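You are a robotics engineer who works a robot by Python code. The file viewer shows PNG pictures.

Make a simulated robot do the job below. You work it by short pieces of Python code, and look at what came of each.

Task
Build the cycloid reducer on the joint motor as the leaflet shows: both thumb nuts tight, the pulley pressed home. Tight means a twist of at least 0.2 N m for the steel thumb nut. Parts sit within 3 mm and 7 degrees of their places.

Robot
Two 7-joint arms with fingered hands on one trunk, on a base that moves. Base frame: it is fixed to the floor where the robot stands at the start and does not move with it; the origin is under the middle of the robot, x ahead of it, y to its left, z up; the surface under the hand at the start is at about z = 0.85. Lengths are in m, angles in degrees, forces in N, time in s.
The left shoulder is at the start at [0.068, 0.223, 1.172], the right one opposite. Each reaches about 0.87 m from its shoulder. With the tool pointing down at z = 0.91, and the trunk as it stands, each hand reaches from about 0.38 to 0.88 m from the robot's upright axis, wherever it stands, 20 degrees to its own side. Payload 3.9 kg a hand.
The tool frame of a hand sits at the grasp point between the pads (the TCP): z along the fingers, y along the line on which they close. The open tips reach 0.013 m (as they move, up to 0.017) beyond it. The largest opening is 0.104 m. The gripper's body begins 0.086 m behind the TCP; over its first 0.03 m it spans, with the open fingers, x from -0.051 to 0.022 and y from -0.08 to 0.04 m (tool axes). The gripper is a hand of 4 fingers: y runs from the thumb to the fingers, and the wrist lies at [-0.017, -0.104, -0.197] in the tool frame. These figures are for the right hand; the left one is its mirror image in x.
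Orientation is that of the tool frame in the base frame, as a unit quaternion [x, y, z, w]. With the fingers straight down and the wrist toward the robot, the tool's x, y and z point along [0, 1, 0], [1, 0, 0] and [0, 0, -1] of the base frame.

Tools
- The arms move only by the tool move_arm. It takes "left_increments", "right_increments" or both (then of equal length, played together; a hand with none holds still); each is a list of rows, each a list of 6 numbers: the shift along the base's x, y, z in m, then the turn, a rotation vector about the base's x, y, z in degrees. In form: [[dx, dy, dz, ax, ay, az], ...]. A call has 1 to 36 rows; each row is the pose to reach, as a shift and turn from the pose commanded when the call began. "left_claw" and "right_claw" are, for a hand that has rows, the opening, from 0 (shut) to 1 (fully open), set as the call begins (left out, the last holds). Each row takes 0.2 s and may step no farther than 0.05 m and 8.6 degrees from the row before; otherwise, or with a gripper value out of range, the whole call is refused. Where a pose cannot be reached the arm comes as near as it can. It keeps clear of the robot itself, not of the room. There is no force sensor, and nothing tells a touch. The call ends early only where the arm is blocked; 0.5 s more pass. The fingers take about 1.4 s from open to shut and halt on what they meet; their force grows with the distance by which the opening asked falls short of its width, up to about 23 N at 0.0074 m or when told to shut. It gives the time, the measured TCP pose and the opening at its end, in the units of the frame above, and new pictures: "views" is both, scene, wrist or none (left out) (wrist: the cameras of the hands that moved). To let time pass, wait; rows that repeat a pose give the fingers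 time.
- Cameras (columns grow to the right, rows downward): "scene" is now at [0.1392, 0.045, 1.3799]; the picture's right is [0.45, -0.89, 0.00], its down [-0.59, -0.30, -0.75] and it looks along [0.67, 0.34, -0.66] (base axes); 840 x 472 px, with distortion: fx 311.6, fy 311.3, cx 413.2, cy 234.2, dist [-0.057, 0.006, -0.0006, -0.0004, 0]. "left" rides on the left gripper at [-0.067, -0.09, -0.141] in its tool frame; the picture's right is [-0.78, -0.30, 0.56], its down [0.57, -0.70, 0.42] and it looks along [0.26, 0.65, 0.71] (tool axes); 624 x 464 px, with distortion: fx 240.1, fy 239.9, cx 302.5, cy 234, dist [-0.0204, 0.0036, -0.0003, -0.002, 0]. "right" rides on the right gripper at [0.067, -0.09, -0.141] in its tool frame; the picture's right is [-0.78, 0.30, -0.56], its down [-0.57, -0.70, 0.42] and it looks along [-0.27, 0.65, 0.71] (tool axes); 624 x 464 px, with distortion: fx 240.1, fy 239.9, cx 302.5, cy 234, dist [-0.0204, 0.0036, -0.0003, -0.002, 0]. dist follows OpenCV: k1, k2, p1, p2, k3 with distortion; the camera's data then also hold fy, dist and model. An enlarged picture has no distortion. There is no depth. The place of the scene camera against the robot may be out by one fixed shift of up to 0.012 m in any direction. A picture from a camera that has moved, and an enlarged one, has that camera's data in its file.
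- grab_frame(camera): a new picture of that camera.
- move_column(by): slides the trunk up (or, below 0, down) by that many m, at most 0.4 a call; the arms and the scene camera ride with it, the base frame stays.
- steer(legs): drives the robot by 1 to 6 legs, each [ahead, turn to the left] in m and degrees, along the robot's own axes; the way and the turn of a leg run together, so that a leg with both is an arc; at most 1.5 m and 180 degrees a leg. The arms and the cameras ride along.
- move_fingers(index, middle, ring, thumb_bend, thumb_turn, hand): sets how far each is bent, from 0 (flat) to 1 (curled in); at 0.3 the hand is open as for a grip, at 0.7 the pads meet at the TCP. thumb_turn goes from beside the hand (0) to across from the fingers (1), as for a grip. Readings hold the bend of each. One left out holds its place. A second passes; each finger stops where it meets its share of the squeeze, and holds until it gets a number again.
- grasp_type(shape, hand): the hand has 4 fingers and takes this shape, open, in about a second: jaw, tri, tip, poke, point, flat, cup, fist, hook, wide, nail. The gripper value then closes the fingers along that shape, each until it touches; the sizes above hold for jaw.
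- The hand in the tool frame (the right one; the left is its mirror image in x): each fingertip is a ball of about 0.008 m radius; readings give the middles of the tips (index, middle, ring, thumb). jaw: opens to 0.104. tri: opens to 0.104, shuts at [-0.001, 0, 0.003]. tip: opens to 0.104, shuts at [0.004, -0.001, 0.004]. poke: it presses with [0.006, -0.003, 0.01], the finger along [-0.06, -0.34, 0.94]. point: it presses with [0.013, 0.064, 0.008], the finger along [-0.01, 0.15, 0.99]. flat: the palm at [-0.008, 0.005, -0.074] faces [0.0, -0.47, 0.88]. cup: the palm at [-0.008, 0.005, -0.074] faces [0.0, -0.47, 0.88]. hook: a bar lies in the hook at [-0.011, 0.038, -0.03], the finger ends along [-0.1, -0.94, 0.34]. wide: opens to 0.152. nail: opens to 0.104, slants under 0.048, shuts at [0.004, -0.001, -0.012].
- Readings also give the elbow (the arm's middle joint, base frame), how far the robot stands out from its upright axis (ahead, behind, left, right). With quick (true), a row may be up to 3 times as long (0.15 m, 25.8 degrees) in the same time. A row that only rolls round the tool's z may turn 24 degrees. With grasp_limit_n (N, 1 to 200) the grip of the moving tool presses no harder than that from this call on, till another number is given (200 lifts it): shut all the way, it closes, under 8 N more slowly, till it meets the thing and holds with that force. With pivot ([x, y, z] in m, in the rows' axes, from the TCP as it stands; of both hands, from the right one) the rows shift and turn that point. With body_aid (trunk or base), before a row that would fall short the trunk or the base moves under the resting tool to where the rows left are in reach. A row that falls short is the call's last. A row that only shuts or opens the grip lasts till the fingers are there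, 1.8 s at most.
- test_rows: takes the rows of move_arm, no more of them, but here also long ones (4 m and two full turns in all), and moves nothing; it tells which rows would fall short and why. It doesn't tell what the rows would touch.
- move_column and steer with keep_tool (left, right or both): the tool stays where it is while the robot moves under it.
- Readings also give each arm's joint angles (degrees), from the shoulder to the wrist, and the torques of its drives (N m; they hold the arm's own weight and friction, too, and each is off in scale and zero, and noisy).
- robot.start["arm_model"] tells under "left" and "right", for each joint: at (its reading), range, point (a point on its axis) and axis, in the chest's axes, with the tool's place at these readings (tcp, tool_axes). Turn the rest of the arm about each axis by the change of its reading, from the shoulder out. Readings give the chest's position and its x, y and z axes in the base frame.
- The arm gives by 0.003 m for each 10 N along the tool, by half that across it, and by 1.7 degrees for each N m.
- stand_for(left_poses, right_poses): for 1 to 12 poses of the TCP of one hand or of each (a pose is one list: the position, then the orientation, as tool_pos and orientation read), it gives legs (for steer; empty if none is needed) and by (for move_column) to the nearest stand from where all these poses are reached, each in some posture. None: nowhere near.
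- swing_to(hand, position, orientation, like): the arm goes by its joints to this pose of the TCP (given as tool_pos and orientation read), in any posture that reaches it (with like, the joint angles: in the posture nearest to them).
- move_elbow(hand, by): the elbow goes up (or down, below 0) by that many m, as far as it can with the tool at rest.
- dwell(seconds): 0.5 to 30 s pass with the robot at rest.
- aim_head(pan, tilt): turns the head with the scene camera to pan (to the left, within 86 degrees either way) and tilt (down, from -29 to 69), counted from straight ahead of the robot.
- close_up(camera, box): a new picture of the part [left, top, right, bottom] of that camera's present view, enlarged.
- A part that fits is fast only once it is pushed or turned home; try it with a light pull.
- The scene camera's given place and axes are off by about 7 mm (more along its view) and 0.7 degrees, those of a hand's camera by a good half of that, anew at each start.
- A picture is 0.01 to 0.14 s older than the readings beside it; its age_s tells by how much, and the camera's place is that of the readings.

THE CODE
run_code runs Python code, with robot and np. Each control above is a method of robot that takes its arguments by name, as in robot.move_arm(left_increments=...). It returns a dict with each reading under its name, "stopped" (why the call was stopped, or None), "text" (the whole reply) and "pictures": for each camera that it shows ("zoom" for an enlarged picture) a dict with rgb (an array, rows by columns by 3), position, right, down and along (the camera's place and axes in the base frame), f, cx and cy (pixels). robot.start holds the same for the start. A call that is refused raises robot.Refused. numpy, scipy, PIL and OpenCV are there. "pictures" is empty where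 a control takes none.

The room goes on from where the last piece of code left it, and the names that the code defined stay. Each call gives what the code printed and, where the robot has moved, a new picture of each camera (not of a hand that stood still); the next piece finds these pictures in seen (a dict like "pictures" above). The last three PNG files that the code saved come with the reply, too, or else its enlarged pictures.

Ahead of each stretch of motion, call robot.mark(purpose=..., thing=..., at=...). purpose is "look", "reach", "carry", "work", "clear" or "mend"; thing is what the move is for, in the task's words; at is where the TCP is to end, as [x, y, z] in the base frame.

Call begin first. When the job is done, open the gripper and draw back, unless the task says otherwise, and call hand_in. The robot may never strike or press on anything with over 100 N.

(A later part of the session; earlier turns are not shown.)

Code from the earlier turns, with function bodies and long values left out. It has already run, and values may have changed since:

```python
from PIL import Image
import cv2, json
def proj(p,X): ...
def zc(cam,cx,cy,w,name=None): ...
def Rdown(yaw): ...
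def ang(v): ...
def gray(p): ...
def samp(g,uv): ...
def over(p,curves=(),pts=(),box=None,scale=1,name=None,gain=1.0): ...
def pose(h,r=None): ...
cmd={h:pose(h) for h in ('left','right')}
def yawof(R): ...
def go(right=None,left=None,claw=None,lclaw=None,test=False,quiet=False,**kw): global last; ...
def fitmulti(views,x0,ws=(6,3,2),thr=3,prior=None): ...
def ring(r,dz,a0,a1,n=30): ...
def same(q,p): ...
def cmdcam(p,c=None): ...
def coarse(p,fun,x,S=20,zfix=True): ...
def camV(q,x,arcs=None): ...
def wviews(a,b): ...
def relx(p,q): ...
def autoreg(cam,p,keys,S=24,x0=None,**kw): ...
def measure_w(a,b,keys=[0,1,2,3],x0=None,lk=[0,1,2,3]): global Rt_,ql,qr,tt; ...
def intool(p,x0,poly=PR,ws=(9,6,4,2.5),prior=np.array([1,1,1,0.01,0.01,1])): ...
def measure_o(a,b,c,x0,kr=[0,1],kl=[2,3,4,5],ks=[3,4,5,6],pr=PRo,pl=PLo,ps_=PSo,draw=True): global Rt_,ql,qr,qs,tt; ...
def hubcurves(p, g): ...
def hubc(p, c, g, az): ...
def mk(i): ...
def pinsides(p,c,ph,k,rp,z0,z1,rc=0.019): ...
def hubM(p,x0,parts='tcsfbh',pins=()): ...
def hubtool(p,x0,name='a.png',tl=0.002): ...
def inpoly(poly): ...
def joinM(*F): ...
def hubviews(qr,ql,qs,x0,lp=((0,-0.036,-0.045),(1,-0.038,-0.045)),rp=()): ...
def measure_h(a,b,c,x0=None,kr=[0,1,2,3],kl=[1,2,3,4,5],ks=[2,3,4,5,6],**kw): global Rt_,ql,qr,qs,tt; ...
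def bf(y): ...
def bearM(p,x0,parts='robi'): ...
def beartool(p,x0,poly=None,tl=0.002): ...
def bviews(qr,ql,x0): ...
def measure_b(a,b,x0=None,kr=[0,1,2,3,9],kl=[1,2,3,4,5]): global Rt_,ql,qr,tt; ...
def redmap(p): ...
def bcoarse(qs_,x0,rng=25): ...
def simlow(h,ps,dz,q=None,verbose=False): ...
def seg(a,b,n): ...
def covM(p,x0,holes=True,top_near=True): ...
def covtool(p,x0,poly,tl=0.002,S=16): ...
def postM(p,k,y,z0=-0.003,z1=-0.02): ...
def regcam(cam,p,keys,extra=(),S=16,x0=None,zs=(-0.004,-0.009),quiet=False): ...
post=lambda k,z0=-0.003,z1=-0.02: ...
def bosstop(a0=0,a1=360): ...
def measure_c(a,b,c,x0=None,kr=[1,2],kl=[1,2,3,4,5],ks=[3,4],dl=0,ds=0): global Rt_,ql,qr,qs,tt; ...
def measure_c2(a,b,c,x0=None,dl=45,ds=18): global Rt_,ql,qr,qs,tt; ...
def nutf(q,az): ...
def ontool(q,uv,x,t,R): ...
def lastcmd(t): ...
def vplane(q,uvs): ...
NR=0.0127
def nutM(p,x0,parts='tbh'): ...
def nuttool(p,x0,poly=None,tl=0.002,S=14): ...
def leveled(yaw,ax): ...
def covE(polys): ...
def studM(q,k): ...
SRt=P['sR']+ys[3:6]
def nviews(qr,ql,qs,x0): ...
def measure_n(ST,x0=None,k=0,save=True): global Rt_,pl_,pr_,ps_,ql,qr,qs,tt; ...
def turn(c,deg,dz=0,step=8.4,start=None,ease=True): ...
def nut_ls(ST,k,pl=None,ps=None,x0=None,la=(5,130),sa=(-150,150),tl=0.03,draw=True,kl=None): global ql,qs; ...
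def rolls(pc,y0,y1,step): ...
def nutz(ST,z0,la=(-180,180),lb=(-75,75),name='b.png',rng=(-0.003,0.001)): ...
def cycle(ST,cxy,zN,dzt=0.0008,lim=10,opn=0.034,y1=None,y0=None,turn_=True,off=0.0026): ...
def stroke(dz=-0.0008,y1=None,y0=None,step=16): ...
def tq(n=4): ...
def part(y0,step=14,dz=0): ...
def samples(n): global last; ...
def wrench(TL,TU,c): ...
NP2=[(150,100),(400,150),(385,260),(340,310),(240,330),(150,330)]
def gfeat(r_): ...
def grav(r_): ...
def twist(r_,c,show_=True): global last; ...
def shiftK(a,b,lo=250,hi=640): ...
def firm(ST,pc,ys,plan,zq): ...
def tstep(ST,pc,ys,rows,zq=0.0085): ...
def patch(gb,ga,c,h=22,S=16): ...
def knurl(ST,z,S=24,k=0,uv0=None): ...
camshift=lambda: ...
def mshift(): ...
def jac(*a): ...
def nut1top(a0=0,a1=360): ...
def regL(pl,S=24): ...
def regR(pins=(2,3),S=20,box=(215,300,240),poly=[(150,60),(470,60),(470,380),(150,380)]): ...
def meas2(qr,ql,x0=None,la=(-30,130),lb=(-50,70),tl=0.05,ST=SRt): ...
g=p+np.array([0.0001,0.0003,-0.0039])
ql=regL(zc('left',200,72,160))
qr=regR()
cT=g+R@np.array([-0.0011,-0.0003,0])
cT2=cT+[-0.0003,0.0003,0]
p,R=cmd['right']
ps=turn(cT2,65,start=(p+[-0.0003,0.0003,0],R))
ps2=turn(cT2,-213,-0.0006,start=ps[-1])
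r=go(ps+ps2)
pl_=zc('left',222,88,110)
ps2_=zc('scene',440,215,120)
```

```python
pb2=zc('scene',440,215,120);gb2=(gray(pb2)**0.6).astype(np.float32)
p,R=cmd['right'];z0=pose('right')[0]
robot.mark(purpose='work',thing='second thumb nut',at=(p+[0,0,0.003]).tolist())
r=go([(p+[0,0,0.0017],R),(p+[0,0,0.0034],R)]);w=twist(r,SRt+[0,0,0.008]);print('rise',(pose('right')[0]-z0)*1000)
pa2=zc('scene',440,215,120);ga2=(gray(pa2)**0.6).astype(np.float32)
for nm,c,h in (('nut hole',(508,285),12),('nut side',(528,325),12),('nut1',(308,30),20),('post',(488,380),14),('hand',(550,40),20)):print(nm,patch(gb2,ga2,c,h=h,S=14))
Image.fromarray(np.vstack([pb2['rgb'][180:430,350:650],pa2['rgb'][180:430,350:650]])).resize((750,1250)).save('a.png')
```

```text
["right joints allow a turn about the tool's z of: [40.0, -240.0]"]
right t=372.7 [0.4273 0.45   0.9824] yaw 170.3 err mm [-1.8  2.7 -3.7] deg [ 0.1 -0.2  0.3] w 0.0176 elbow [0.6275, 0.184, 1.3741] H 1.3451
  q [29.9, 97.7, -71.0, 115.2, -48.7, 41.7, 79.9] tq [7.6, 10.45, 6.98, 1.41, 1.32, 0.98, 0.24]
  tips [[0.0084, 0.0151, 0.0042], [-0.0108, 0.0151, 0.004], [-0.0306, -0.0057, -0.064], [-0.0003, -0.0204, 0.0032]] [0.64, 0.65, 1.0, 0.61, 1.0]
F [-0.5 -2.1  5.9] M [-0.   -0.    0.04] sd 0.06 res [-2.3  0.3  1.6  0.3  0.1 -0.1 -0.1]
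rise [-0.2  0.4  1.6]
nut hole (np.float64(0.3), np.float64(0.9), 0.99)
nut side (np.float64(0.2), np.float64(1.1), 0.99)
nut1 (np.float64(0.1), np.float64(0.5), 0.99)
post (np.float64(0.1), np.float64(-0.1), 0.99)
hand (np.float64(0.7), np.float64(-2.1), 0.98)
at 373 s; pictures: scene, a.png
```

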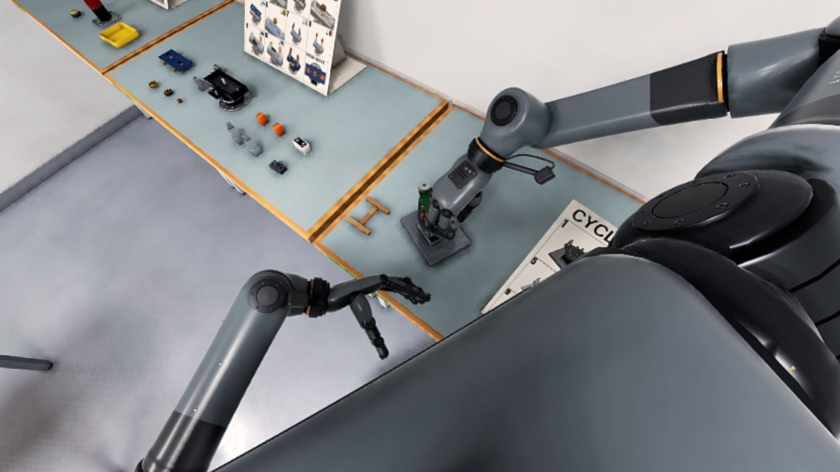

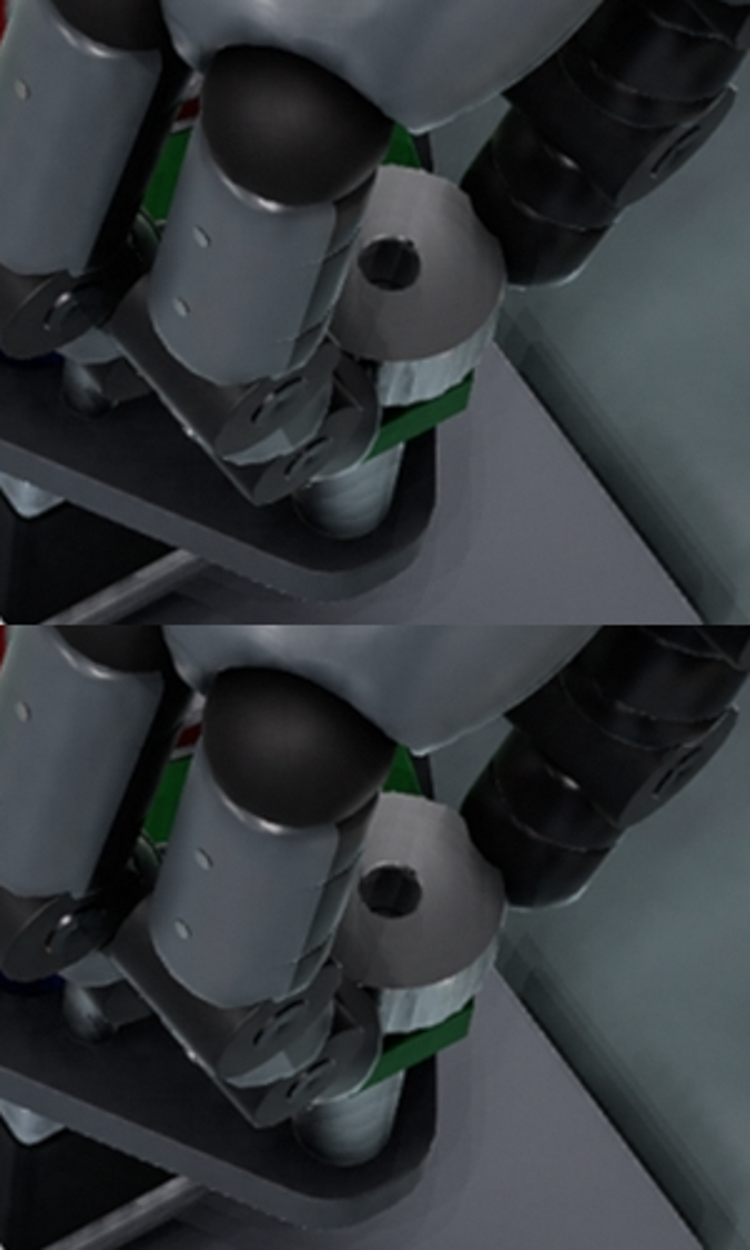

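```python
def nutz2(ST,z0,la=(-130,20),lb=(-70,20),name='b.png',rng=(-0.0015,0.0008)):
    global zl2
    q=regcam('left',(pl:=zc('left',200,72,160)),[1,2,3,4],[post(0,-0.012,-0.022)],S=12,x0=relx(pl,ql),quiet=True)
    q=regcam('left',pl,[1,2,3,4],[post(0,-0.012,-0.022),post(1,-0.014,-0.020)],S=2,x0=relx(pl,q),quiet=True)
    u=proj(dict(q,f=240.1,cx=302.5,cy=234),ST+[0,0,0.004]);zl=same(q,zc('left',u[0]+2,u[1],62));al=ang(q['position']-ST);zl2=zl
    M=joinM(ring(NR,0,al+la[0],al+la[1],40),ring(NR,-0.0098,al+lb[0],al+lb[1],24),ring(0.0034,0,0,360,16));g=gray(zl)**0.6;best=None
    for dz in np.arange(rng[0],rng[1],0.0001):
        x=np.r_[ST+[0,0,z0+dz],0,0,0];X,T=M(x);uv=proj(zl,X);t=proj(zl,X+T*1e-4)-uv;t/=np.linalg.norm(t,axis=1)[:,None];nr=np.stack([-t[:,1],t[:,0]],1)*2.5
        s=np.sqrt(np.abs(samp(g,uv+nr)-samp(g,uv-nr))).sum()
        if best is None or s>best[0]:best=(s,x)
    x=fitmulti([(zl,M)],best[1],ws=(5,3),thr=2,prior=np.array([2e-5,5e-4,1,1e-3,1e-3,1e-3]))
    over(zl,[M(x)[0]],name=name,gain=1.4,scale=1.3);print('nut top over stud %.2f  dy %.2f'%((x[2]-ST[2])*1000,(x[1]-ST[1])*1000));return x[2]-ST[2]
cRr=cT2[:2].copy();print(cRr-SRt[:2])
cycle.thing='second thumb nut';cycle.y=-190;cycle.meas=nutz2
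pc=np.r_[cRr,SRt[2]+0.0125+0.0008+0.003]
t=go([(pc,Rdown(a)) for a in list(np.linspace(-190,45,13))+list(np.linspace(45,-220,14))],test=True)
Y1,Y0=45,-220
if 'every row is in reach' in t['text']:
    zN=cycle(SRt,cRr,0.0125,turn_=False,off=0.003)
    xn=nuttool(zc('right',300,280,170),np.r_[cmd['right'][0]+cmd['right'][1]@np.array([0,0,0.0008]),0,0,0],NP2)
```

```text
[ 0.0015 -0.002 ]
every row is in reach
right fingertips at the last pose, as now bent (base frame): [[0.411, 0.453, 0.978], [0.423, 0.468, 0.978], [0.451, 0.47, 1.046], [0.443, 0.437, 0.979]]
["right joints allow a turn about the tool's z of: [280.0, -20.0]"]
fit [(80, 0.4)] sd [0.03 0.03 0.04 4.61 1.43 1.43]
nut top over stud 12.49  dy -0.42
fit [(89, 0.37)] sd [0.42 0.1  0.6  2.81 8.82 1.43]
in tool [0.21 1.28 0.73] tilt [-0.01  0.98]
at 377 s; pictures: scene, right, b.png, a.png
```

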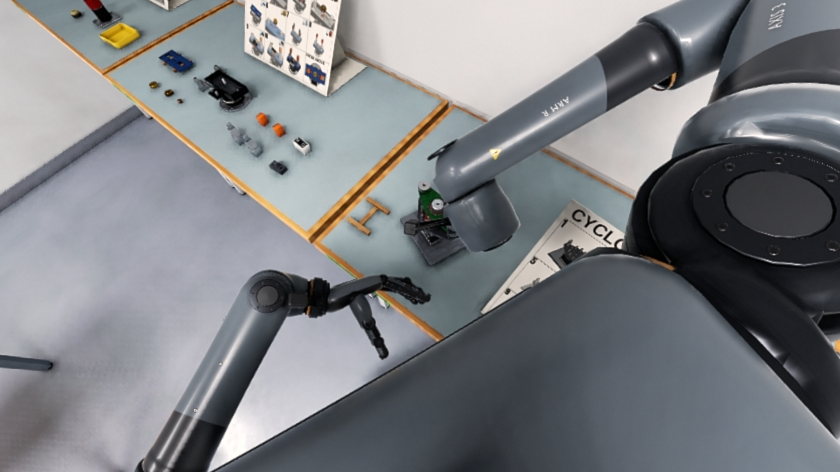

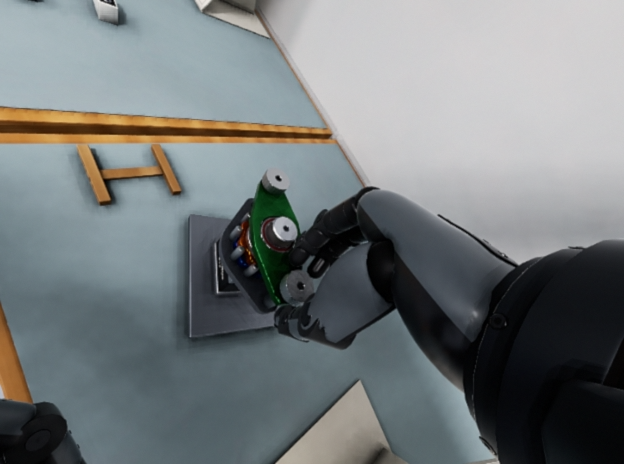

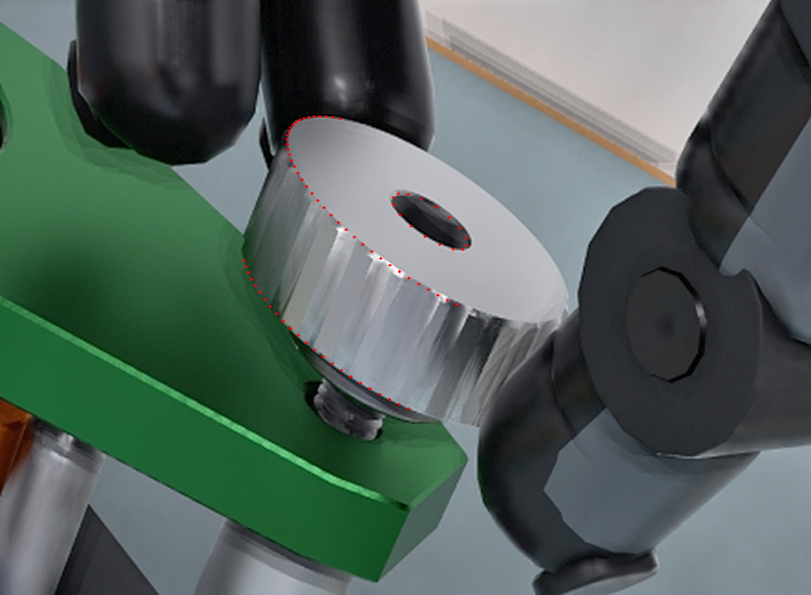

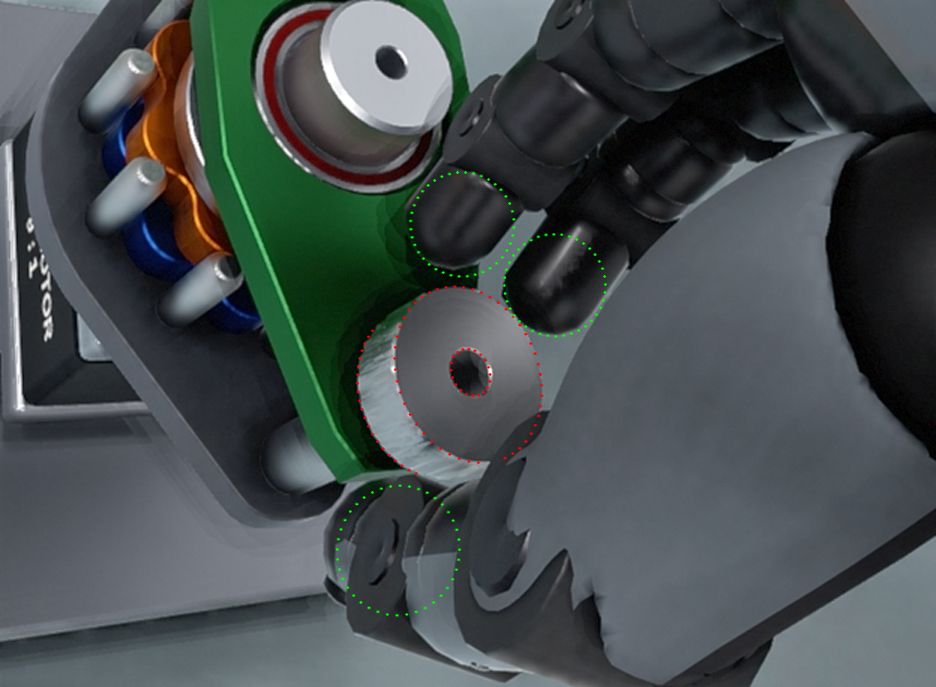

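```python
cRr=cRr+np.array([0.0003,0.0005])
for k in range(2):
    stroke(dz=-0.0007)
    z1=cycle(SRt,cRr,zN-0.00073,turn_=False,off=0.003);print('sank %.2f'%((zN-z1)*1000));zN=z1
xn=nuttool(zc('right',300,280,170),np.r_[cmd['right'][0]+cmd['right'][1]@np.array([0,0,0.0008]),0,0,0],NP2)
```

```text
["right joints allow a turn about the tool's z of: [280.0, -20.0]"]
["right joints allow a turn about the tool's z of: [10.0, -270.0]"]
  end tq [5.7, 10.49, 5.21, 0.32, 0.42, -0.14, 0.04] w 0.0169
["right joints allow a turn about the tool's z of: [280.0, -20.0]"]
fit [(80, 0.48)] sd [0.03 0.03 0.04 4.92 1.39 1.43]
nut top over stud 11.70  dy -0.26
sank 0.80
["right joints allow a turn about the tool's z of: [280.0, -20.0]"]
["right joints allow a turn about the tool's z of: [10.0, -270.0]"]
  end tq [5.04, 11.25, 5.48, 0.3, 0.58, -0.3, 0.01] w 0.0196
["right joints allow a turn about the tool's z of: [280.0, -20.0]"]
fit [(80, 0.45)] sd [0.03 0.03 0.04 4.5  1.44 1.43]
nut top over stud 10.96  dy -0.31
sank 0.74
fit [(89, 0.38)] sd [0.38 0.08 0.53 2.82 6.53 1.43]
in tool [0.3  1.37 0.06] tilt [0.   0.09]
at 398 s; pictures: scene, b.png, a.png
```

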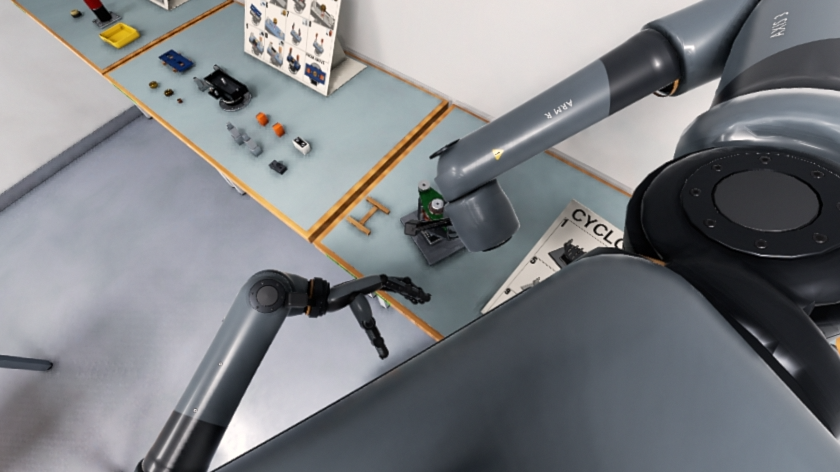

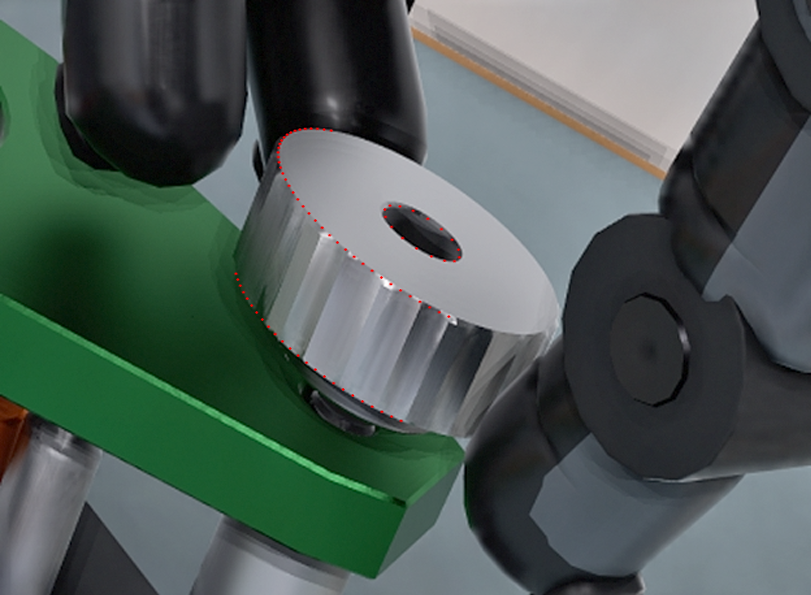

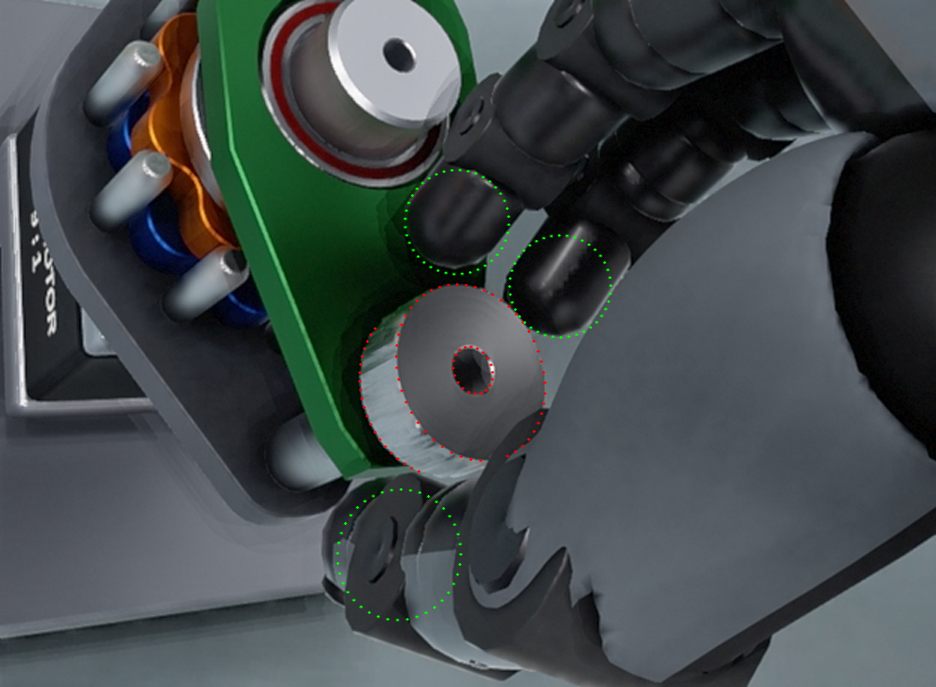

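```python
for k in range(3):
    stroke(dz=-0.0005)
    z1=cycle(SRt,cRr,zN-0.00073,turn_=False,off=0.0036);print('sank %.2f'%((zN-z1)*1000));zN=z1
xn=nuttool(zc('right',300,280,170),np.r_[cmd['right'][0]+cmd['right'][1]@np.array([0,0,0.0008]),0,0,0],NP2)
```

```text
["right joints allow a turn about the tool's z of: [280.0, -20.0]"]
["right joints allow a turn about the tool's z of: [10.0, -270.0]"]
  end tq [6.05, 10.03, 5.86, 0.66, 0.59, -0.28, 0.1] w 0.0168
["right joints allow a turn about the tool's z of: [280.0, -20.0]"]
fit [(80, 0.5)] sd [0.03 0.04 0.04 4.8  1.52 1.43]
nut top over stud 10.25  dy -0.26
sank 0.71
["right joints allow a turn about the tool's z of: [280.0, -20.0]"]
["right joints allow a turn about the tool's z of: [10.0, -270.0]"]
  end tq [5.75, 11.02, 4.97, 0.77, 0.41, 0.03, 0.16] w 0.0189
["right joints allow a turn about the tool's z of: [280.0, -20.0]"]
fit [(80, 0.72)] sd [0.03 0.04 0.04 4.9  1.39 1.43]
nut top over stud 9.57  dy -0.29
sank 0.68
["right joints allow a turn about the tool's z of: [280.0, -20.0]"]
["right joints allow a turn about the tool's z of: [10.0, -270.0]"]
  end tq [3.63, 10.57, 4.5, 1.73, 0.45, 0.61, 0.08] w 0.0192
["right joints allow a turn about the tool's z of: [280.0, -20.0]"]
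fit [(80, 0.45)] sd [0.03 0.03 0.04 4.71 1.39 1.43]
nut top over stud 8.75  dy -0.31
sank 0.82
fit [(87, 0.39)] sd [0.38 0.09 0.52 2.8  5.56 1.43]
in tool [-0.03  1.21  1.71] tilt [0.   0.08]
at 428 s; pictures: scene, b.png, a.png
```

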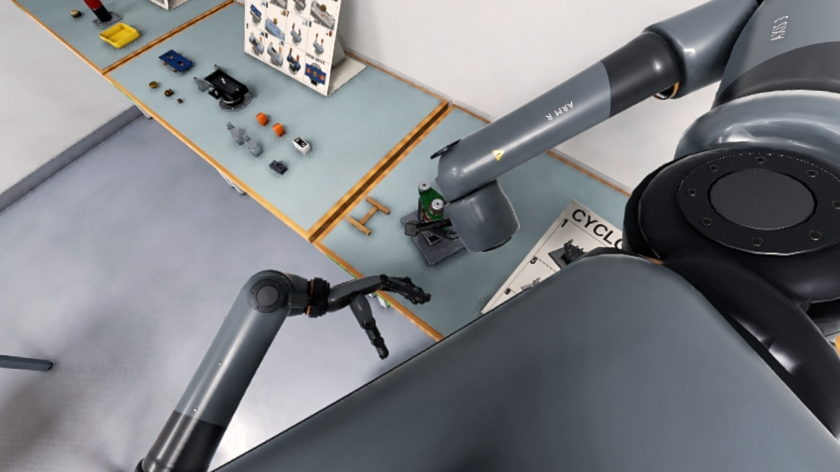

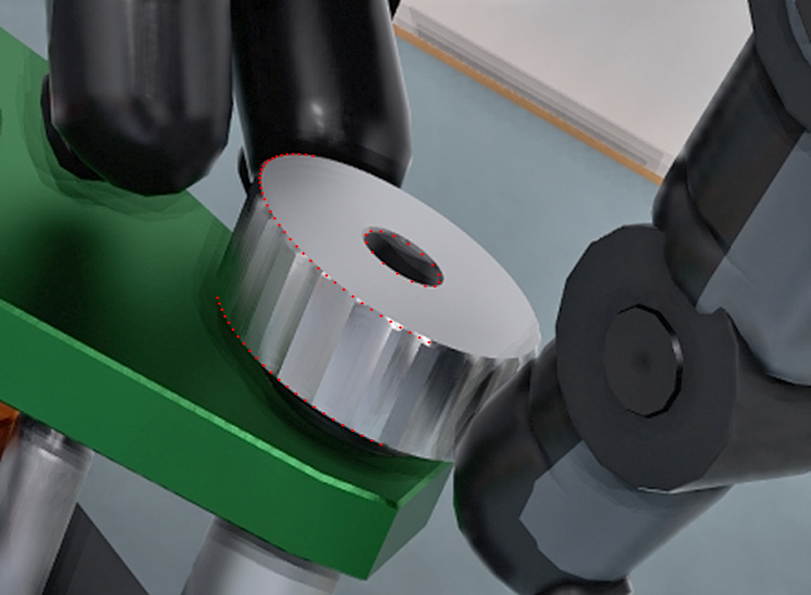

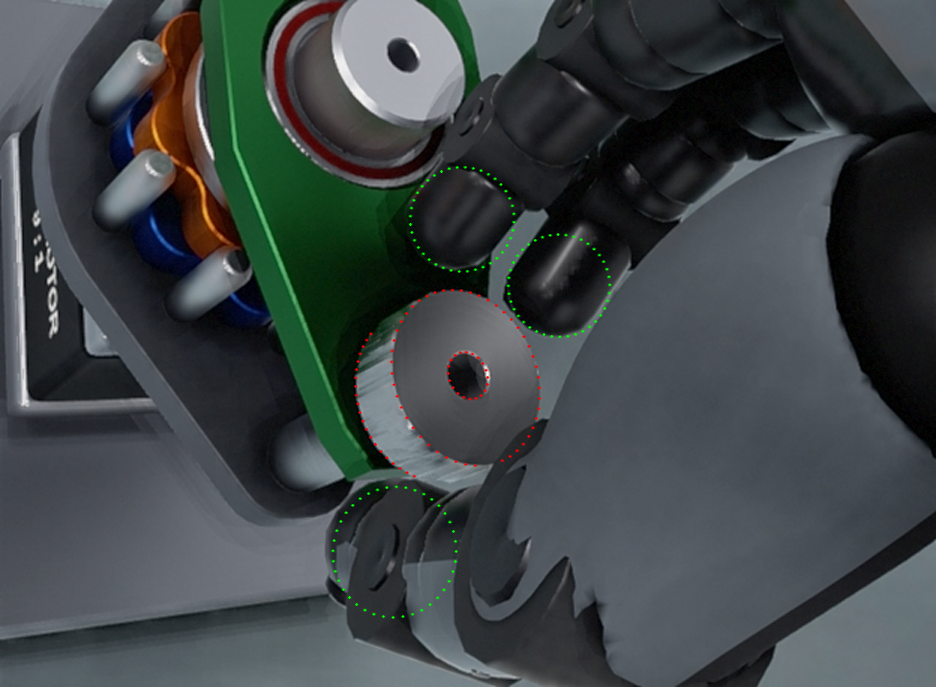

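```python
pcR=cmd['right'][0]+np.array([0,0,-0.0010])+Rdown(45)@np.array([0.0005,0.0008,0])
robot.mark(purpose='work',thing=cycle.thing,at=pcR.tolist())
r=go([(pcR,Rdown(45))]*8,claw=0.0,grasp_limit_n=200)
def rknurl(x0=None,draw=None):
    t,R=cmd['right'];p=zc('right',296,290,84);q=cmdcam(p)
    x0=np.r_[t+R@(rknurl.nt if x0 is None else x0),0,0,0];ar=ang(q['position']-x0[:3])
    M=joinM(ring(NR,0,ar-75,ar+15,24),ring(0.0034,0,0,360,24),ring(NR,0,ar-165,ar-125,10))
    x=coarse(q,M,x0,S=40);x=fitmulti([(q,M)],x,ws=(5,3,2),thr=2,prior=np.array([1,1,0.0004,0.002,0.002,0.001]))
    rknurl.nt=R.T@(x[:3]-t);y=yawof(R)
    A=np.radians(y+ (ar-y+180)%360-180+0*y+np.arange(-75,25,0.125)) if False else np.radians(y+143+np.arange(-75,25,0.125))
    Z=np.linspace(0.001,-0.011,72);rr=np.r_[np.linspace(0.0115,0.0128,6),np.full(66,0.0128)];Z[:6]=0
    X=np.stack([np.cos(A)[None,:]*rr[:,None]+x[0],np.sin(A)[None,:]*rr[:,None]+x[1],x[2]+Z[:,None]+0*A[None,:]],-1)
    uv=proj(q,X.reshape(-1,3)).reshape(X.shape[0],X.shape[1],2).astype(np.float32)
    if draw:over(q,[M(x)[0]],name=draw,gain=1.6,scale=1.5)
    return (255*(cv2.remap(q['rgb'],uv[...,0],uv[...,1],cv2.INTER_CUBIC)/255.)**0.65).astype(np.uint8),(ar-y)%360
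rknurl.nt=np.array([-0.0005,0.0004,0.0007])
k,a=rknurl(draw='a.png');print(a,rknurl.nt*1000);RK=[k];Image.fromarray(k).resize((1200,216)).save('c.png')
w=twist(r,SRt+[0,0,0.004])
```

```text
["right joints allow a turn about the tool's z of: [280.0, -60.0]"]
right t=430.5 [0.4284 0.4523 0.9777] yaw 45.1 err mm [-1.7  2.6 -2.2] deg [0.2 0.2 0.1] w 0.0175 elbow [0.6233, 0.2673, 1.382] H 1.347
  q [66.8, 86.5, -100.7, 142.7, -153.0, 77.4, -57.8] tq [7.19, 4.09, 4.32, 1.33, 0.23, 0.29, 0.0]
  tips [[0.008, 0.0163, 0.0039], [-0.0113, 0.0142, 0.0032], [-0.0302, -0.0055, -0.0613], [-0.0017, -0.0192, 0.0012]] [0.64, 0.66, 1.0, 0.61, 1.0]
fit [(58, 0.3)] sd [0.29 0.07 0.4  3.15 2.8  1.43]
142.0569989353964 [0.0772 0.8238 0.7756]
F [-0.4 -0.5 -1.4] M [-0.   -0.    0.11] sd 0.06 res [-0.9  0.7  0.3  0.4 -0.3 -0.1  0.1]
at 431 s; pictures: scene, right, a.png, c.png
```

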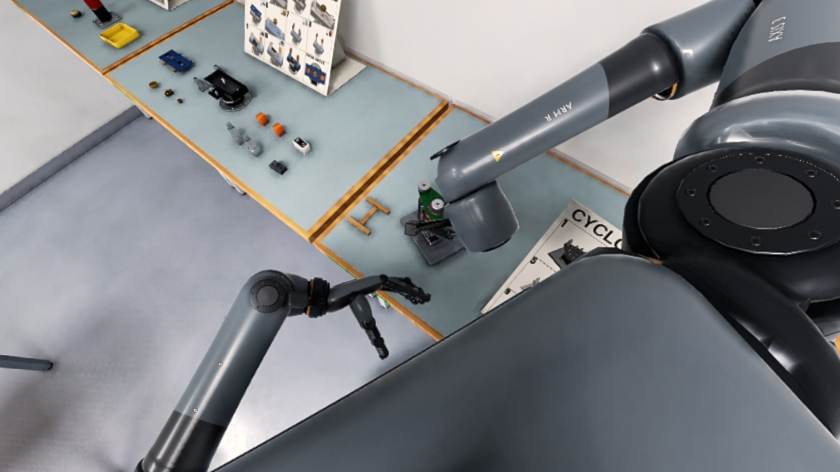

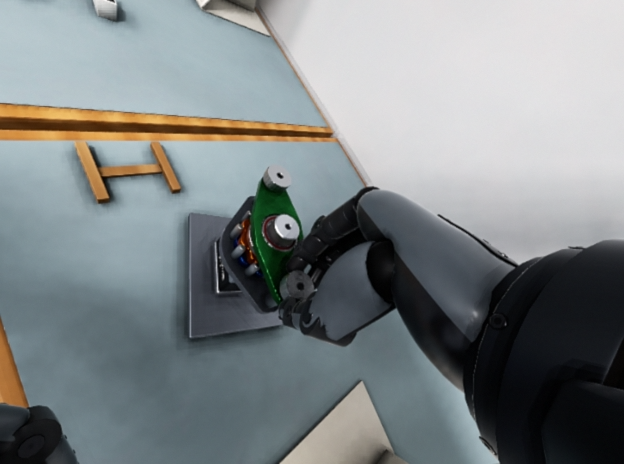

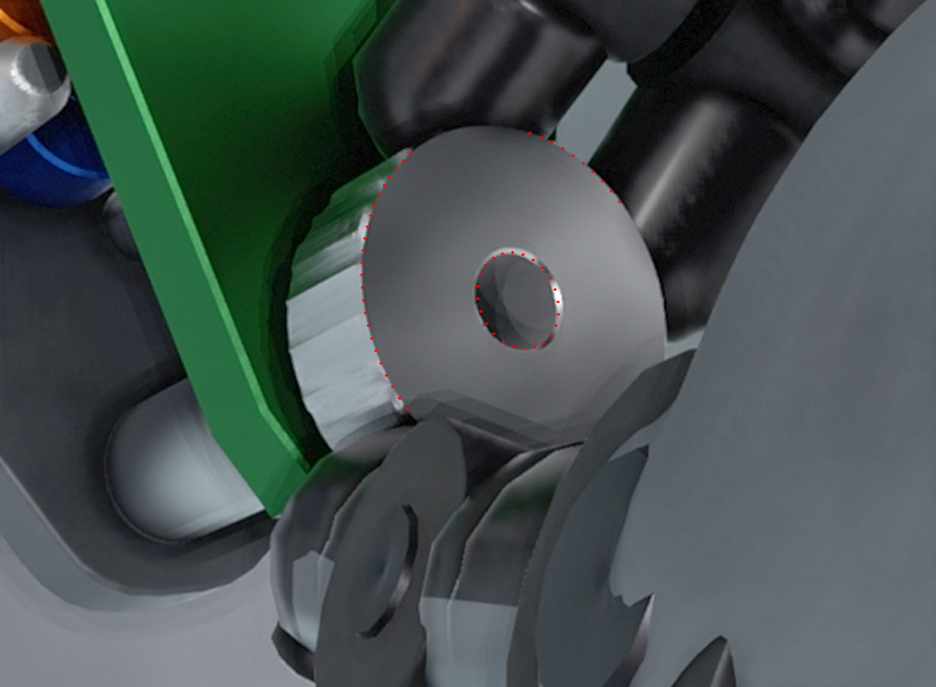

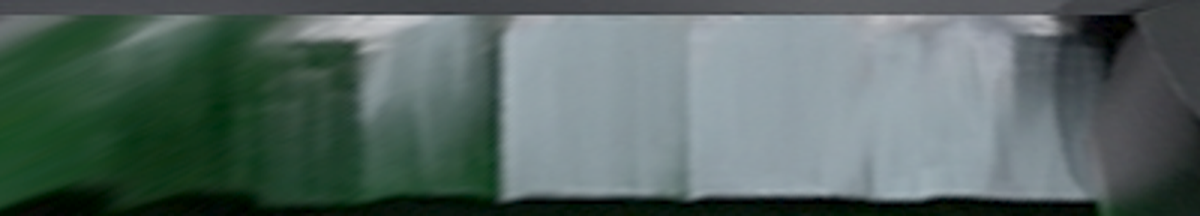

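```python
def phase(k):
    g=k[20:58,220:680].astype(float).mean((0,2));d=np.abs(np.diff(cv2.GaussianBlur(g[None],(0,0),1.5)[0]))**0.7;d-=d.mean()
    c=(d*np.exp(-2j*np.pi*(np.arange(len(d))+220)/120)).sum();return (-np.angle(c)/2/np.pi*15)%15,abs(c)/np.abs(d).sum()
def rstep(y,s=0,b=0,step=14,dz=None):
    y0=cycle.y;n=max(1,int(np.ceil(abs(y-y0)/(step if s==rstep.s==0 and b==rstep.b==0 else 7))));ps=[]
    for f in np.arange(1,n+1)/n:
        yy=y0+(y-y0)*f;ss=rstep.s+(s-rstep.s)*f;bb=rstep.b+(b-rstep.b)*f
        ps.append((pcR+Rdown(yy)@np.array([-ss/1000,-bb/1000,0]),Rdown(yy)))
    r=go(ps,quiet=True);cycle.y=y;rstep.s,rstep.b=s,b
    k,a=rknurl(draw='a.png');RK.append(k);w=twist(r,SRt+[0,0,0.004],False);R=Rdown(y)
    print('y',y,(s,b),'nut in tool',(rknurl.nt*1000).round(1),'phase %.1f %.2f'%phase(k),'tips',(np.array(r['right_fingertips'])[[0,1,3],:2].ravel()*1000).round(1),'w',r['right_grip_width'],'Ft',(R.T@w[:3]).round(1),'Mz %.2f'%w[5])
    Image.fromarray(np.vstack(RK[-10:])).save('c.png');return R.T@w[:3],w[5]
rstep.s=rstep.b=0
robot.mark(purpose='work',thing=cycle.thing,at=pcR.tolist())
last=robot.dwell(seconds=1.0);print(last['right_grip_width'],phase(RK[0]))
for y in (5,-30,-60):
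    F,Mz=rstep(y)
    if F[0]<-3 or rknurl.nt[0]<-0.002:break
```

```text
0.0171 (np.float64(11.448914480355265), np.float64(0.41020071819291026))
["right joints allow a turn about the tool's z of: [240.0, -100.0]"]
fit [(58, 0.56)] sd [0.43 0.23 0.66 3.31 2.81 1.43]
y 5 (0, 0) nut in tool [-1.   1.3  1.6] phase 6.9 0.46 tips [  8.1  15.2 -11.3  13.8  -1.7 -19.2] w 0.0158 Ft [ 0.9 -1.9 -3. ] Mz 0.06
["right joints allow a turn about the tool's z of: [200.0, -80.0]"]
fit [(58, 0.49)] sd [0.14 0.28 0.42 2.85 3.5  1.43]
y -30 (0, 0) nut in tool [-1.   1.5  1.5] phase 8.9 0.42 tips [  8.1  15.2 -11.3  13.8  -1.7 -19.2] w 0.0157 Ft [ 0.2 -3.2 -0.1] Mz -0.04
["right joints allow a turn about the tool's z of: [170.0, -110.0]"]
fit [(57, 0.33)] sd [ 0.05  0.37  0.48  2.81 10.12  1.43]
y -60 (0, 0) nut in tool [-0.9  1.5  1.8] phase 6.1 0.26 tips [  8.1  15.2 -11.5  13.7   0.1 -18.7] w 0.0158 Ft [ 1.8 -2.2 -0.1] Mz -0.08
at 435 s; pictures: scene, right, a.png, c.png
```

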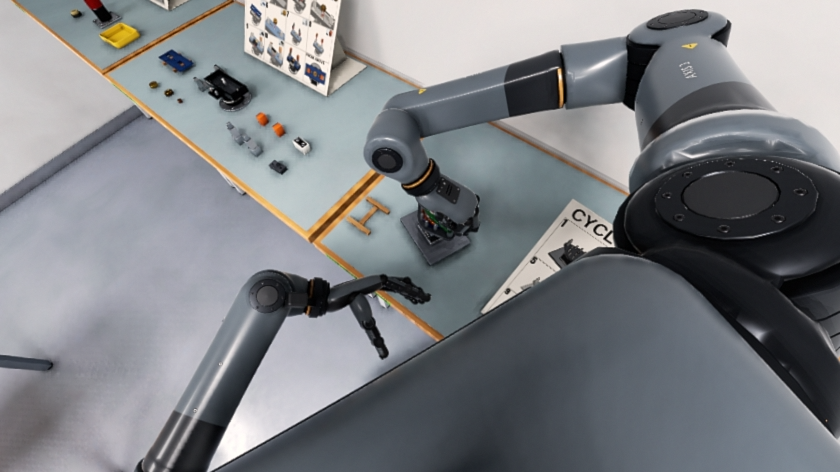

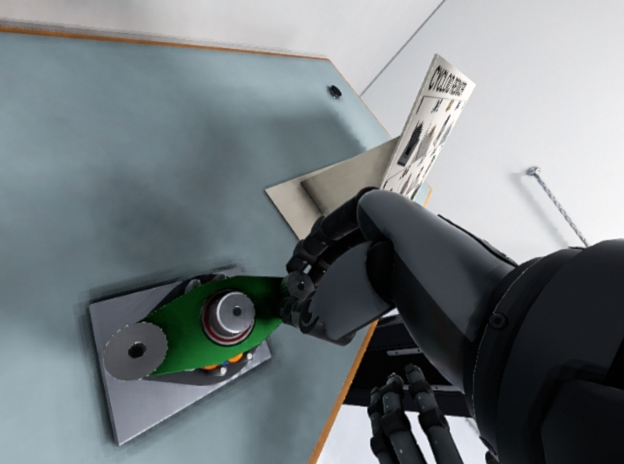

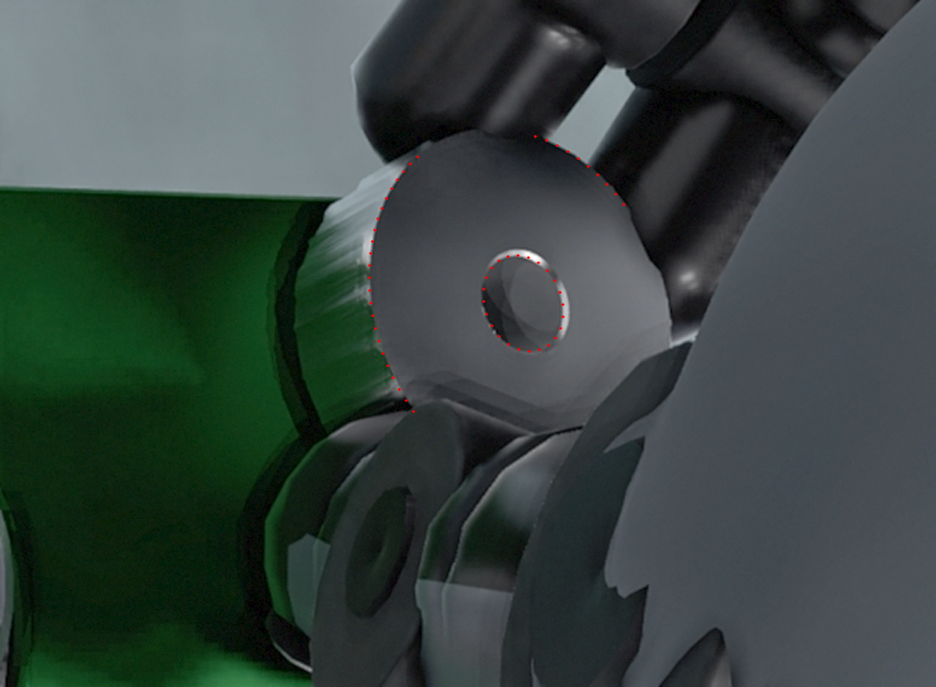

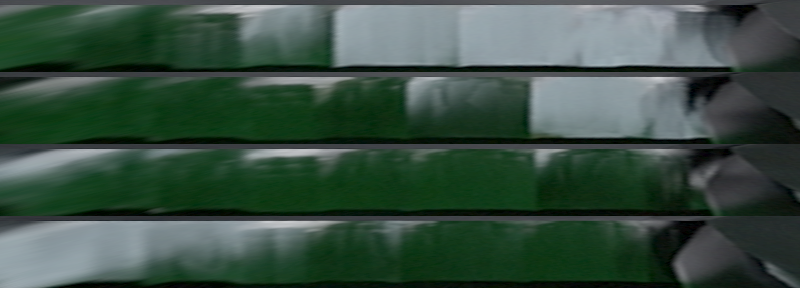

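```python
robot.mark(purpose='work',thing=cycle.thing,at=pcR.tolist())
ph0=7.3
for y in (-80,-100,-120,-140,-160):
    F,Mz=rstep(y,step=12)
    if F[0]<-2 or rknurl.nt[0]<-0.0019:break
```

```text
["right joints allow a turn about the tool's z of: [150.0, -130.0]"]
fit [(58, 0.39)] sd [0.16 0.36 0.52 2.73 3.07 1.43]
y -80 (0, 0) nut in tool [-0.8  1.8  2.2] phase 7.2 0.26 tips [  8.1  15.2 -11.2  14.    0.  -18.4] w 0.0158 Ft [ 0.1 -4.  -2.5] Mz -0.08
["right joints allow a turn about the tool's z of: [130.0, -150.0]"]
fit [(58, 0.43)] sd [0.27 0.29 0.52 2.72 5.05 1.43]
y -100 (0, 0) nut in tool [-0.8  1.9  2.5] phase 6.1 0.38 tips [  8.1  15.2 -11.2  14.    0.  -18.4] w 0.0158 Ft [ 0.6 -2.8 -3.1] Mz -0.06
["right joints allow a turn about the tool's z of: [110.0, -170.0]"]
fit [(57, 0.43)] sd [0.35 0.18 0.52 5.78 2.96 1.43]
y -120 (0, 0) nut in tool [0.1 0.6 0.3] phase 6.4 0.40 tips [  8.1  15.2 -11.2  14.    0.  -18.4] w 0.0153 Ft [ 0.3 -2.9 -2.8] Mz -0.05
["right joints allow a turn about the tool's z of: [90.0, -190.0]"]
fit [(58, 0.37)] sd [0.4  0.05 0.55 3.83 2.76 1.43]
y -140 (0, 0) nut in tool [-0.4  2.1  2.4] phase 5.9 0.24 tips [  8.5  16.  -11.2  14.    1.  -17.2] w 0.015 Ft [-1.1 -2.9 -2.6] Mz -0.12
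["right joints allow a turn about the tool's z of: [70.0, -210.0]"]
fit [(58, 0.56)] sd [0.34 0.08 0.48 4.58 2.71 1.43]
y -160 (0, 0) nut in tool [-0.6  2.3  2.5] phase 5.8 0.22 tips [  7.9  15.4 -11.2  14.    0.  -17.7] w 0.0151 Ft [-2.3 -2.5 -1.2] Mz -0.03
at 438 s; pictures: scene, right, a.png, c.png
```

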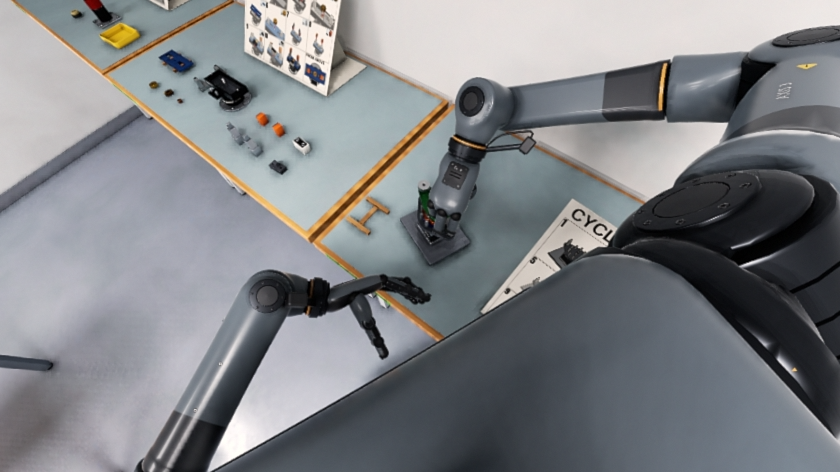

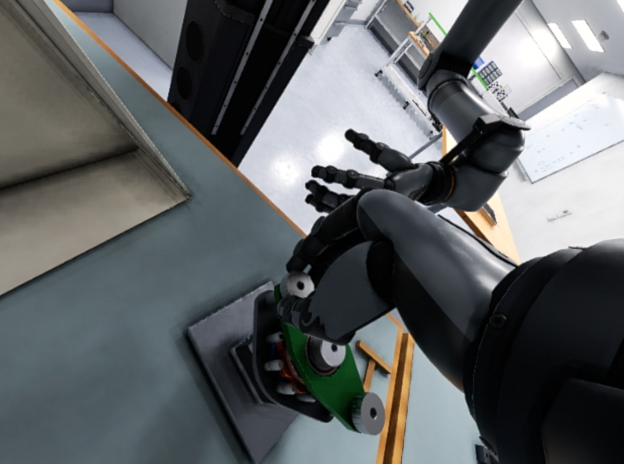

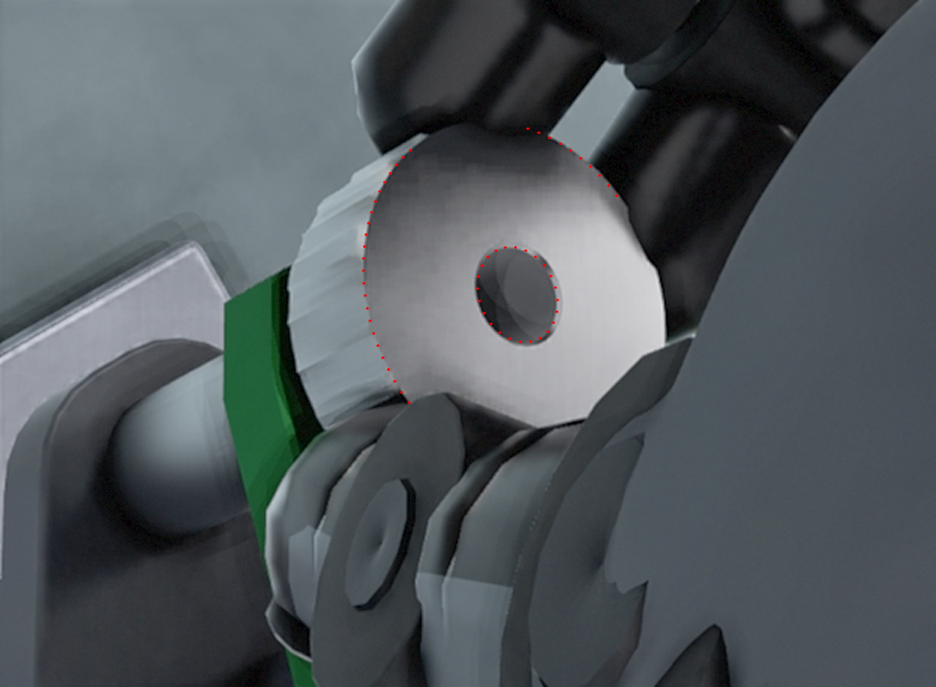

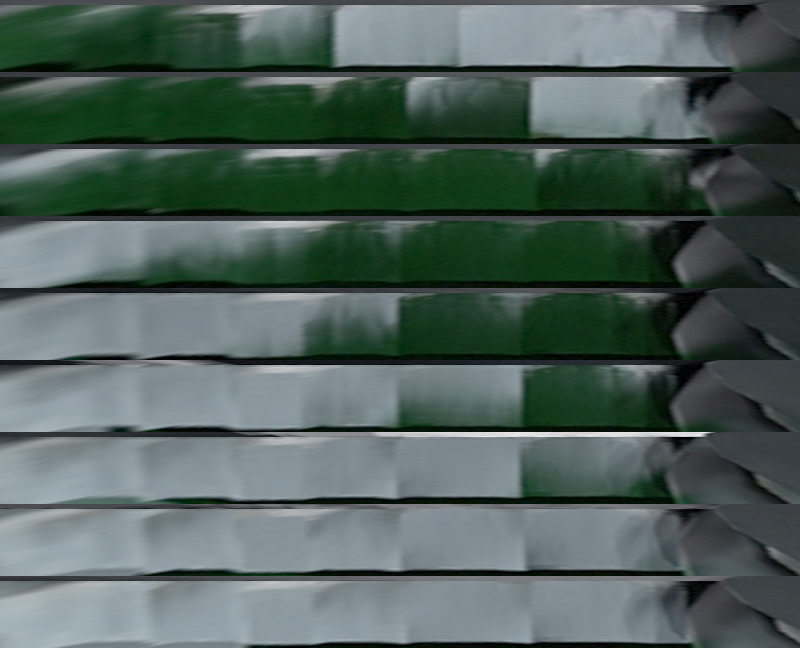

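```python
def lag(a,b):
    f=lambda k:np.diff(cv2.GaussianBlur(k[20:58].astype(float).mean((0,2))[None],(0,0),2)[0])
    A,B=f(a),f(b);A=np.sign(A)*np.abs(A)**0.6;B=np.sign(B)*np.abs(B)**0.6;lo,hi=200,560
    sc=[(np.dot(A[lo:hi],B[lo+s:hi+s])/np.linalg.norm(B[lo+s:hi+s])/np.linalg.norm(A[lo:hi]),s/8) for s in range(-24,96)];return max(sc)
print([np.round(lag(a,b),2).tolist() for a,b in zip(RK[:-1],RK[1:])])
robot.mark(purpose='work',thing=cycle.thing,at=pcR.tolist())
for y in (-172,-184,-196,-208,-220):
    F,Mz=rstep(y,step=12);l=lag(RK[-2],RK[-1]);print('   lag',l)
    if l[1]>2.5 or F[0]<-4.5 or rknurl.nt[0]<-0.0022:break
```

```text
[[0.66, 8.88], [0.44, 0.25], [0.39, -1.75], [0.73, -0.25], [0.8, -0.12], [0.87, -0.25], [0.82, 0.62], [0.85, 0.88]]
["right joints allow a turn about the tool's z of: [60.0, -280.0]"]
fit [(58, 0.26)] sd [0.26 0.13 0.39 4.59 2.63 1.43]
y -172 (0, 0) nut in tool [-0.8  2.2  2.6] phase 6.5 0.29 tips [  7.9  15.4 -11.2  14.    0.  -17.7] w 0.015 Ft [-2.3 -2.4 -0.2] Mz -0.00
   lag (np.float64(0.942770240160053), 0.875)
["right joints allow a turn about the tool's z of: [50.0, -290.0]"]
fit [(58, 0.34)] sd [0.24 0.19 0.42 3.94 3.17 1.43]
y -184 (0, 0) nut in tool [-0.6  2.1  2.5] phase 6.9 0.34 tips [  7.9  15.4 -11.2  14.    0.  -17.7] w 0.0149 Ft [-2.8 -2.5 -2.9] Mz 0.03
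   lag (np.float64(0.9336975226591226), 0.125)
["right joints allow a turn about the tool's z of: [40.0, -250.0]"]
fit [(58, 0.37)] sd [0.2  0.24 0.42 3.09 3.23 1.43]
y -196 (0, 0) nut in tool [-0.5  2.   2.5] phase 7.2 0.41 tips [  7.9  15.4 -11.2  14.    0.  -17.7] w 0.0149 Ft [-3.3  0.1  0.1] Mz 0.01
   lag (np.float64(0.960755366937846), 0.375)
["right joints allow a turn about the tool's z of: [20.0, -260.0]"]
fit [(57, 0.33)] sd [0.17 0.31 0.49 3.77 3.54 1.43]
y -208 (0, 0) nut in tool [-0.5  2.1  2.6] phase 6.8 0.42 tips [  7.9  15.4 -11.2  14.    0.  -17.7] w 0.0149 Ft [-2.5 -0.5 -2.6] Mz -0.03
   lag (np.float64(0.9305647407111486), -0.25)
["right joints allow a turn about the tool's z of: [10.0, -270.0]"]
fit [(58, 0.34)] sd [0.09 0.31 0.46 3.22 4.07 1.43]
y -220 (0, 0) nut in tool [-0.4  1.8  2.7] phase 6.7 0.32 tips [  7.9  15.4 -11.2  13.2   0.  -17.7] w 0.0149 Ft [-2.5  1.5 -1.8] Mz -0.05
   lag (np.float64(0.9004744897671028), 0.0)
at 441 s; pictures: scene, right, a.png, c.png
```

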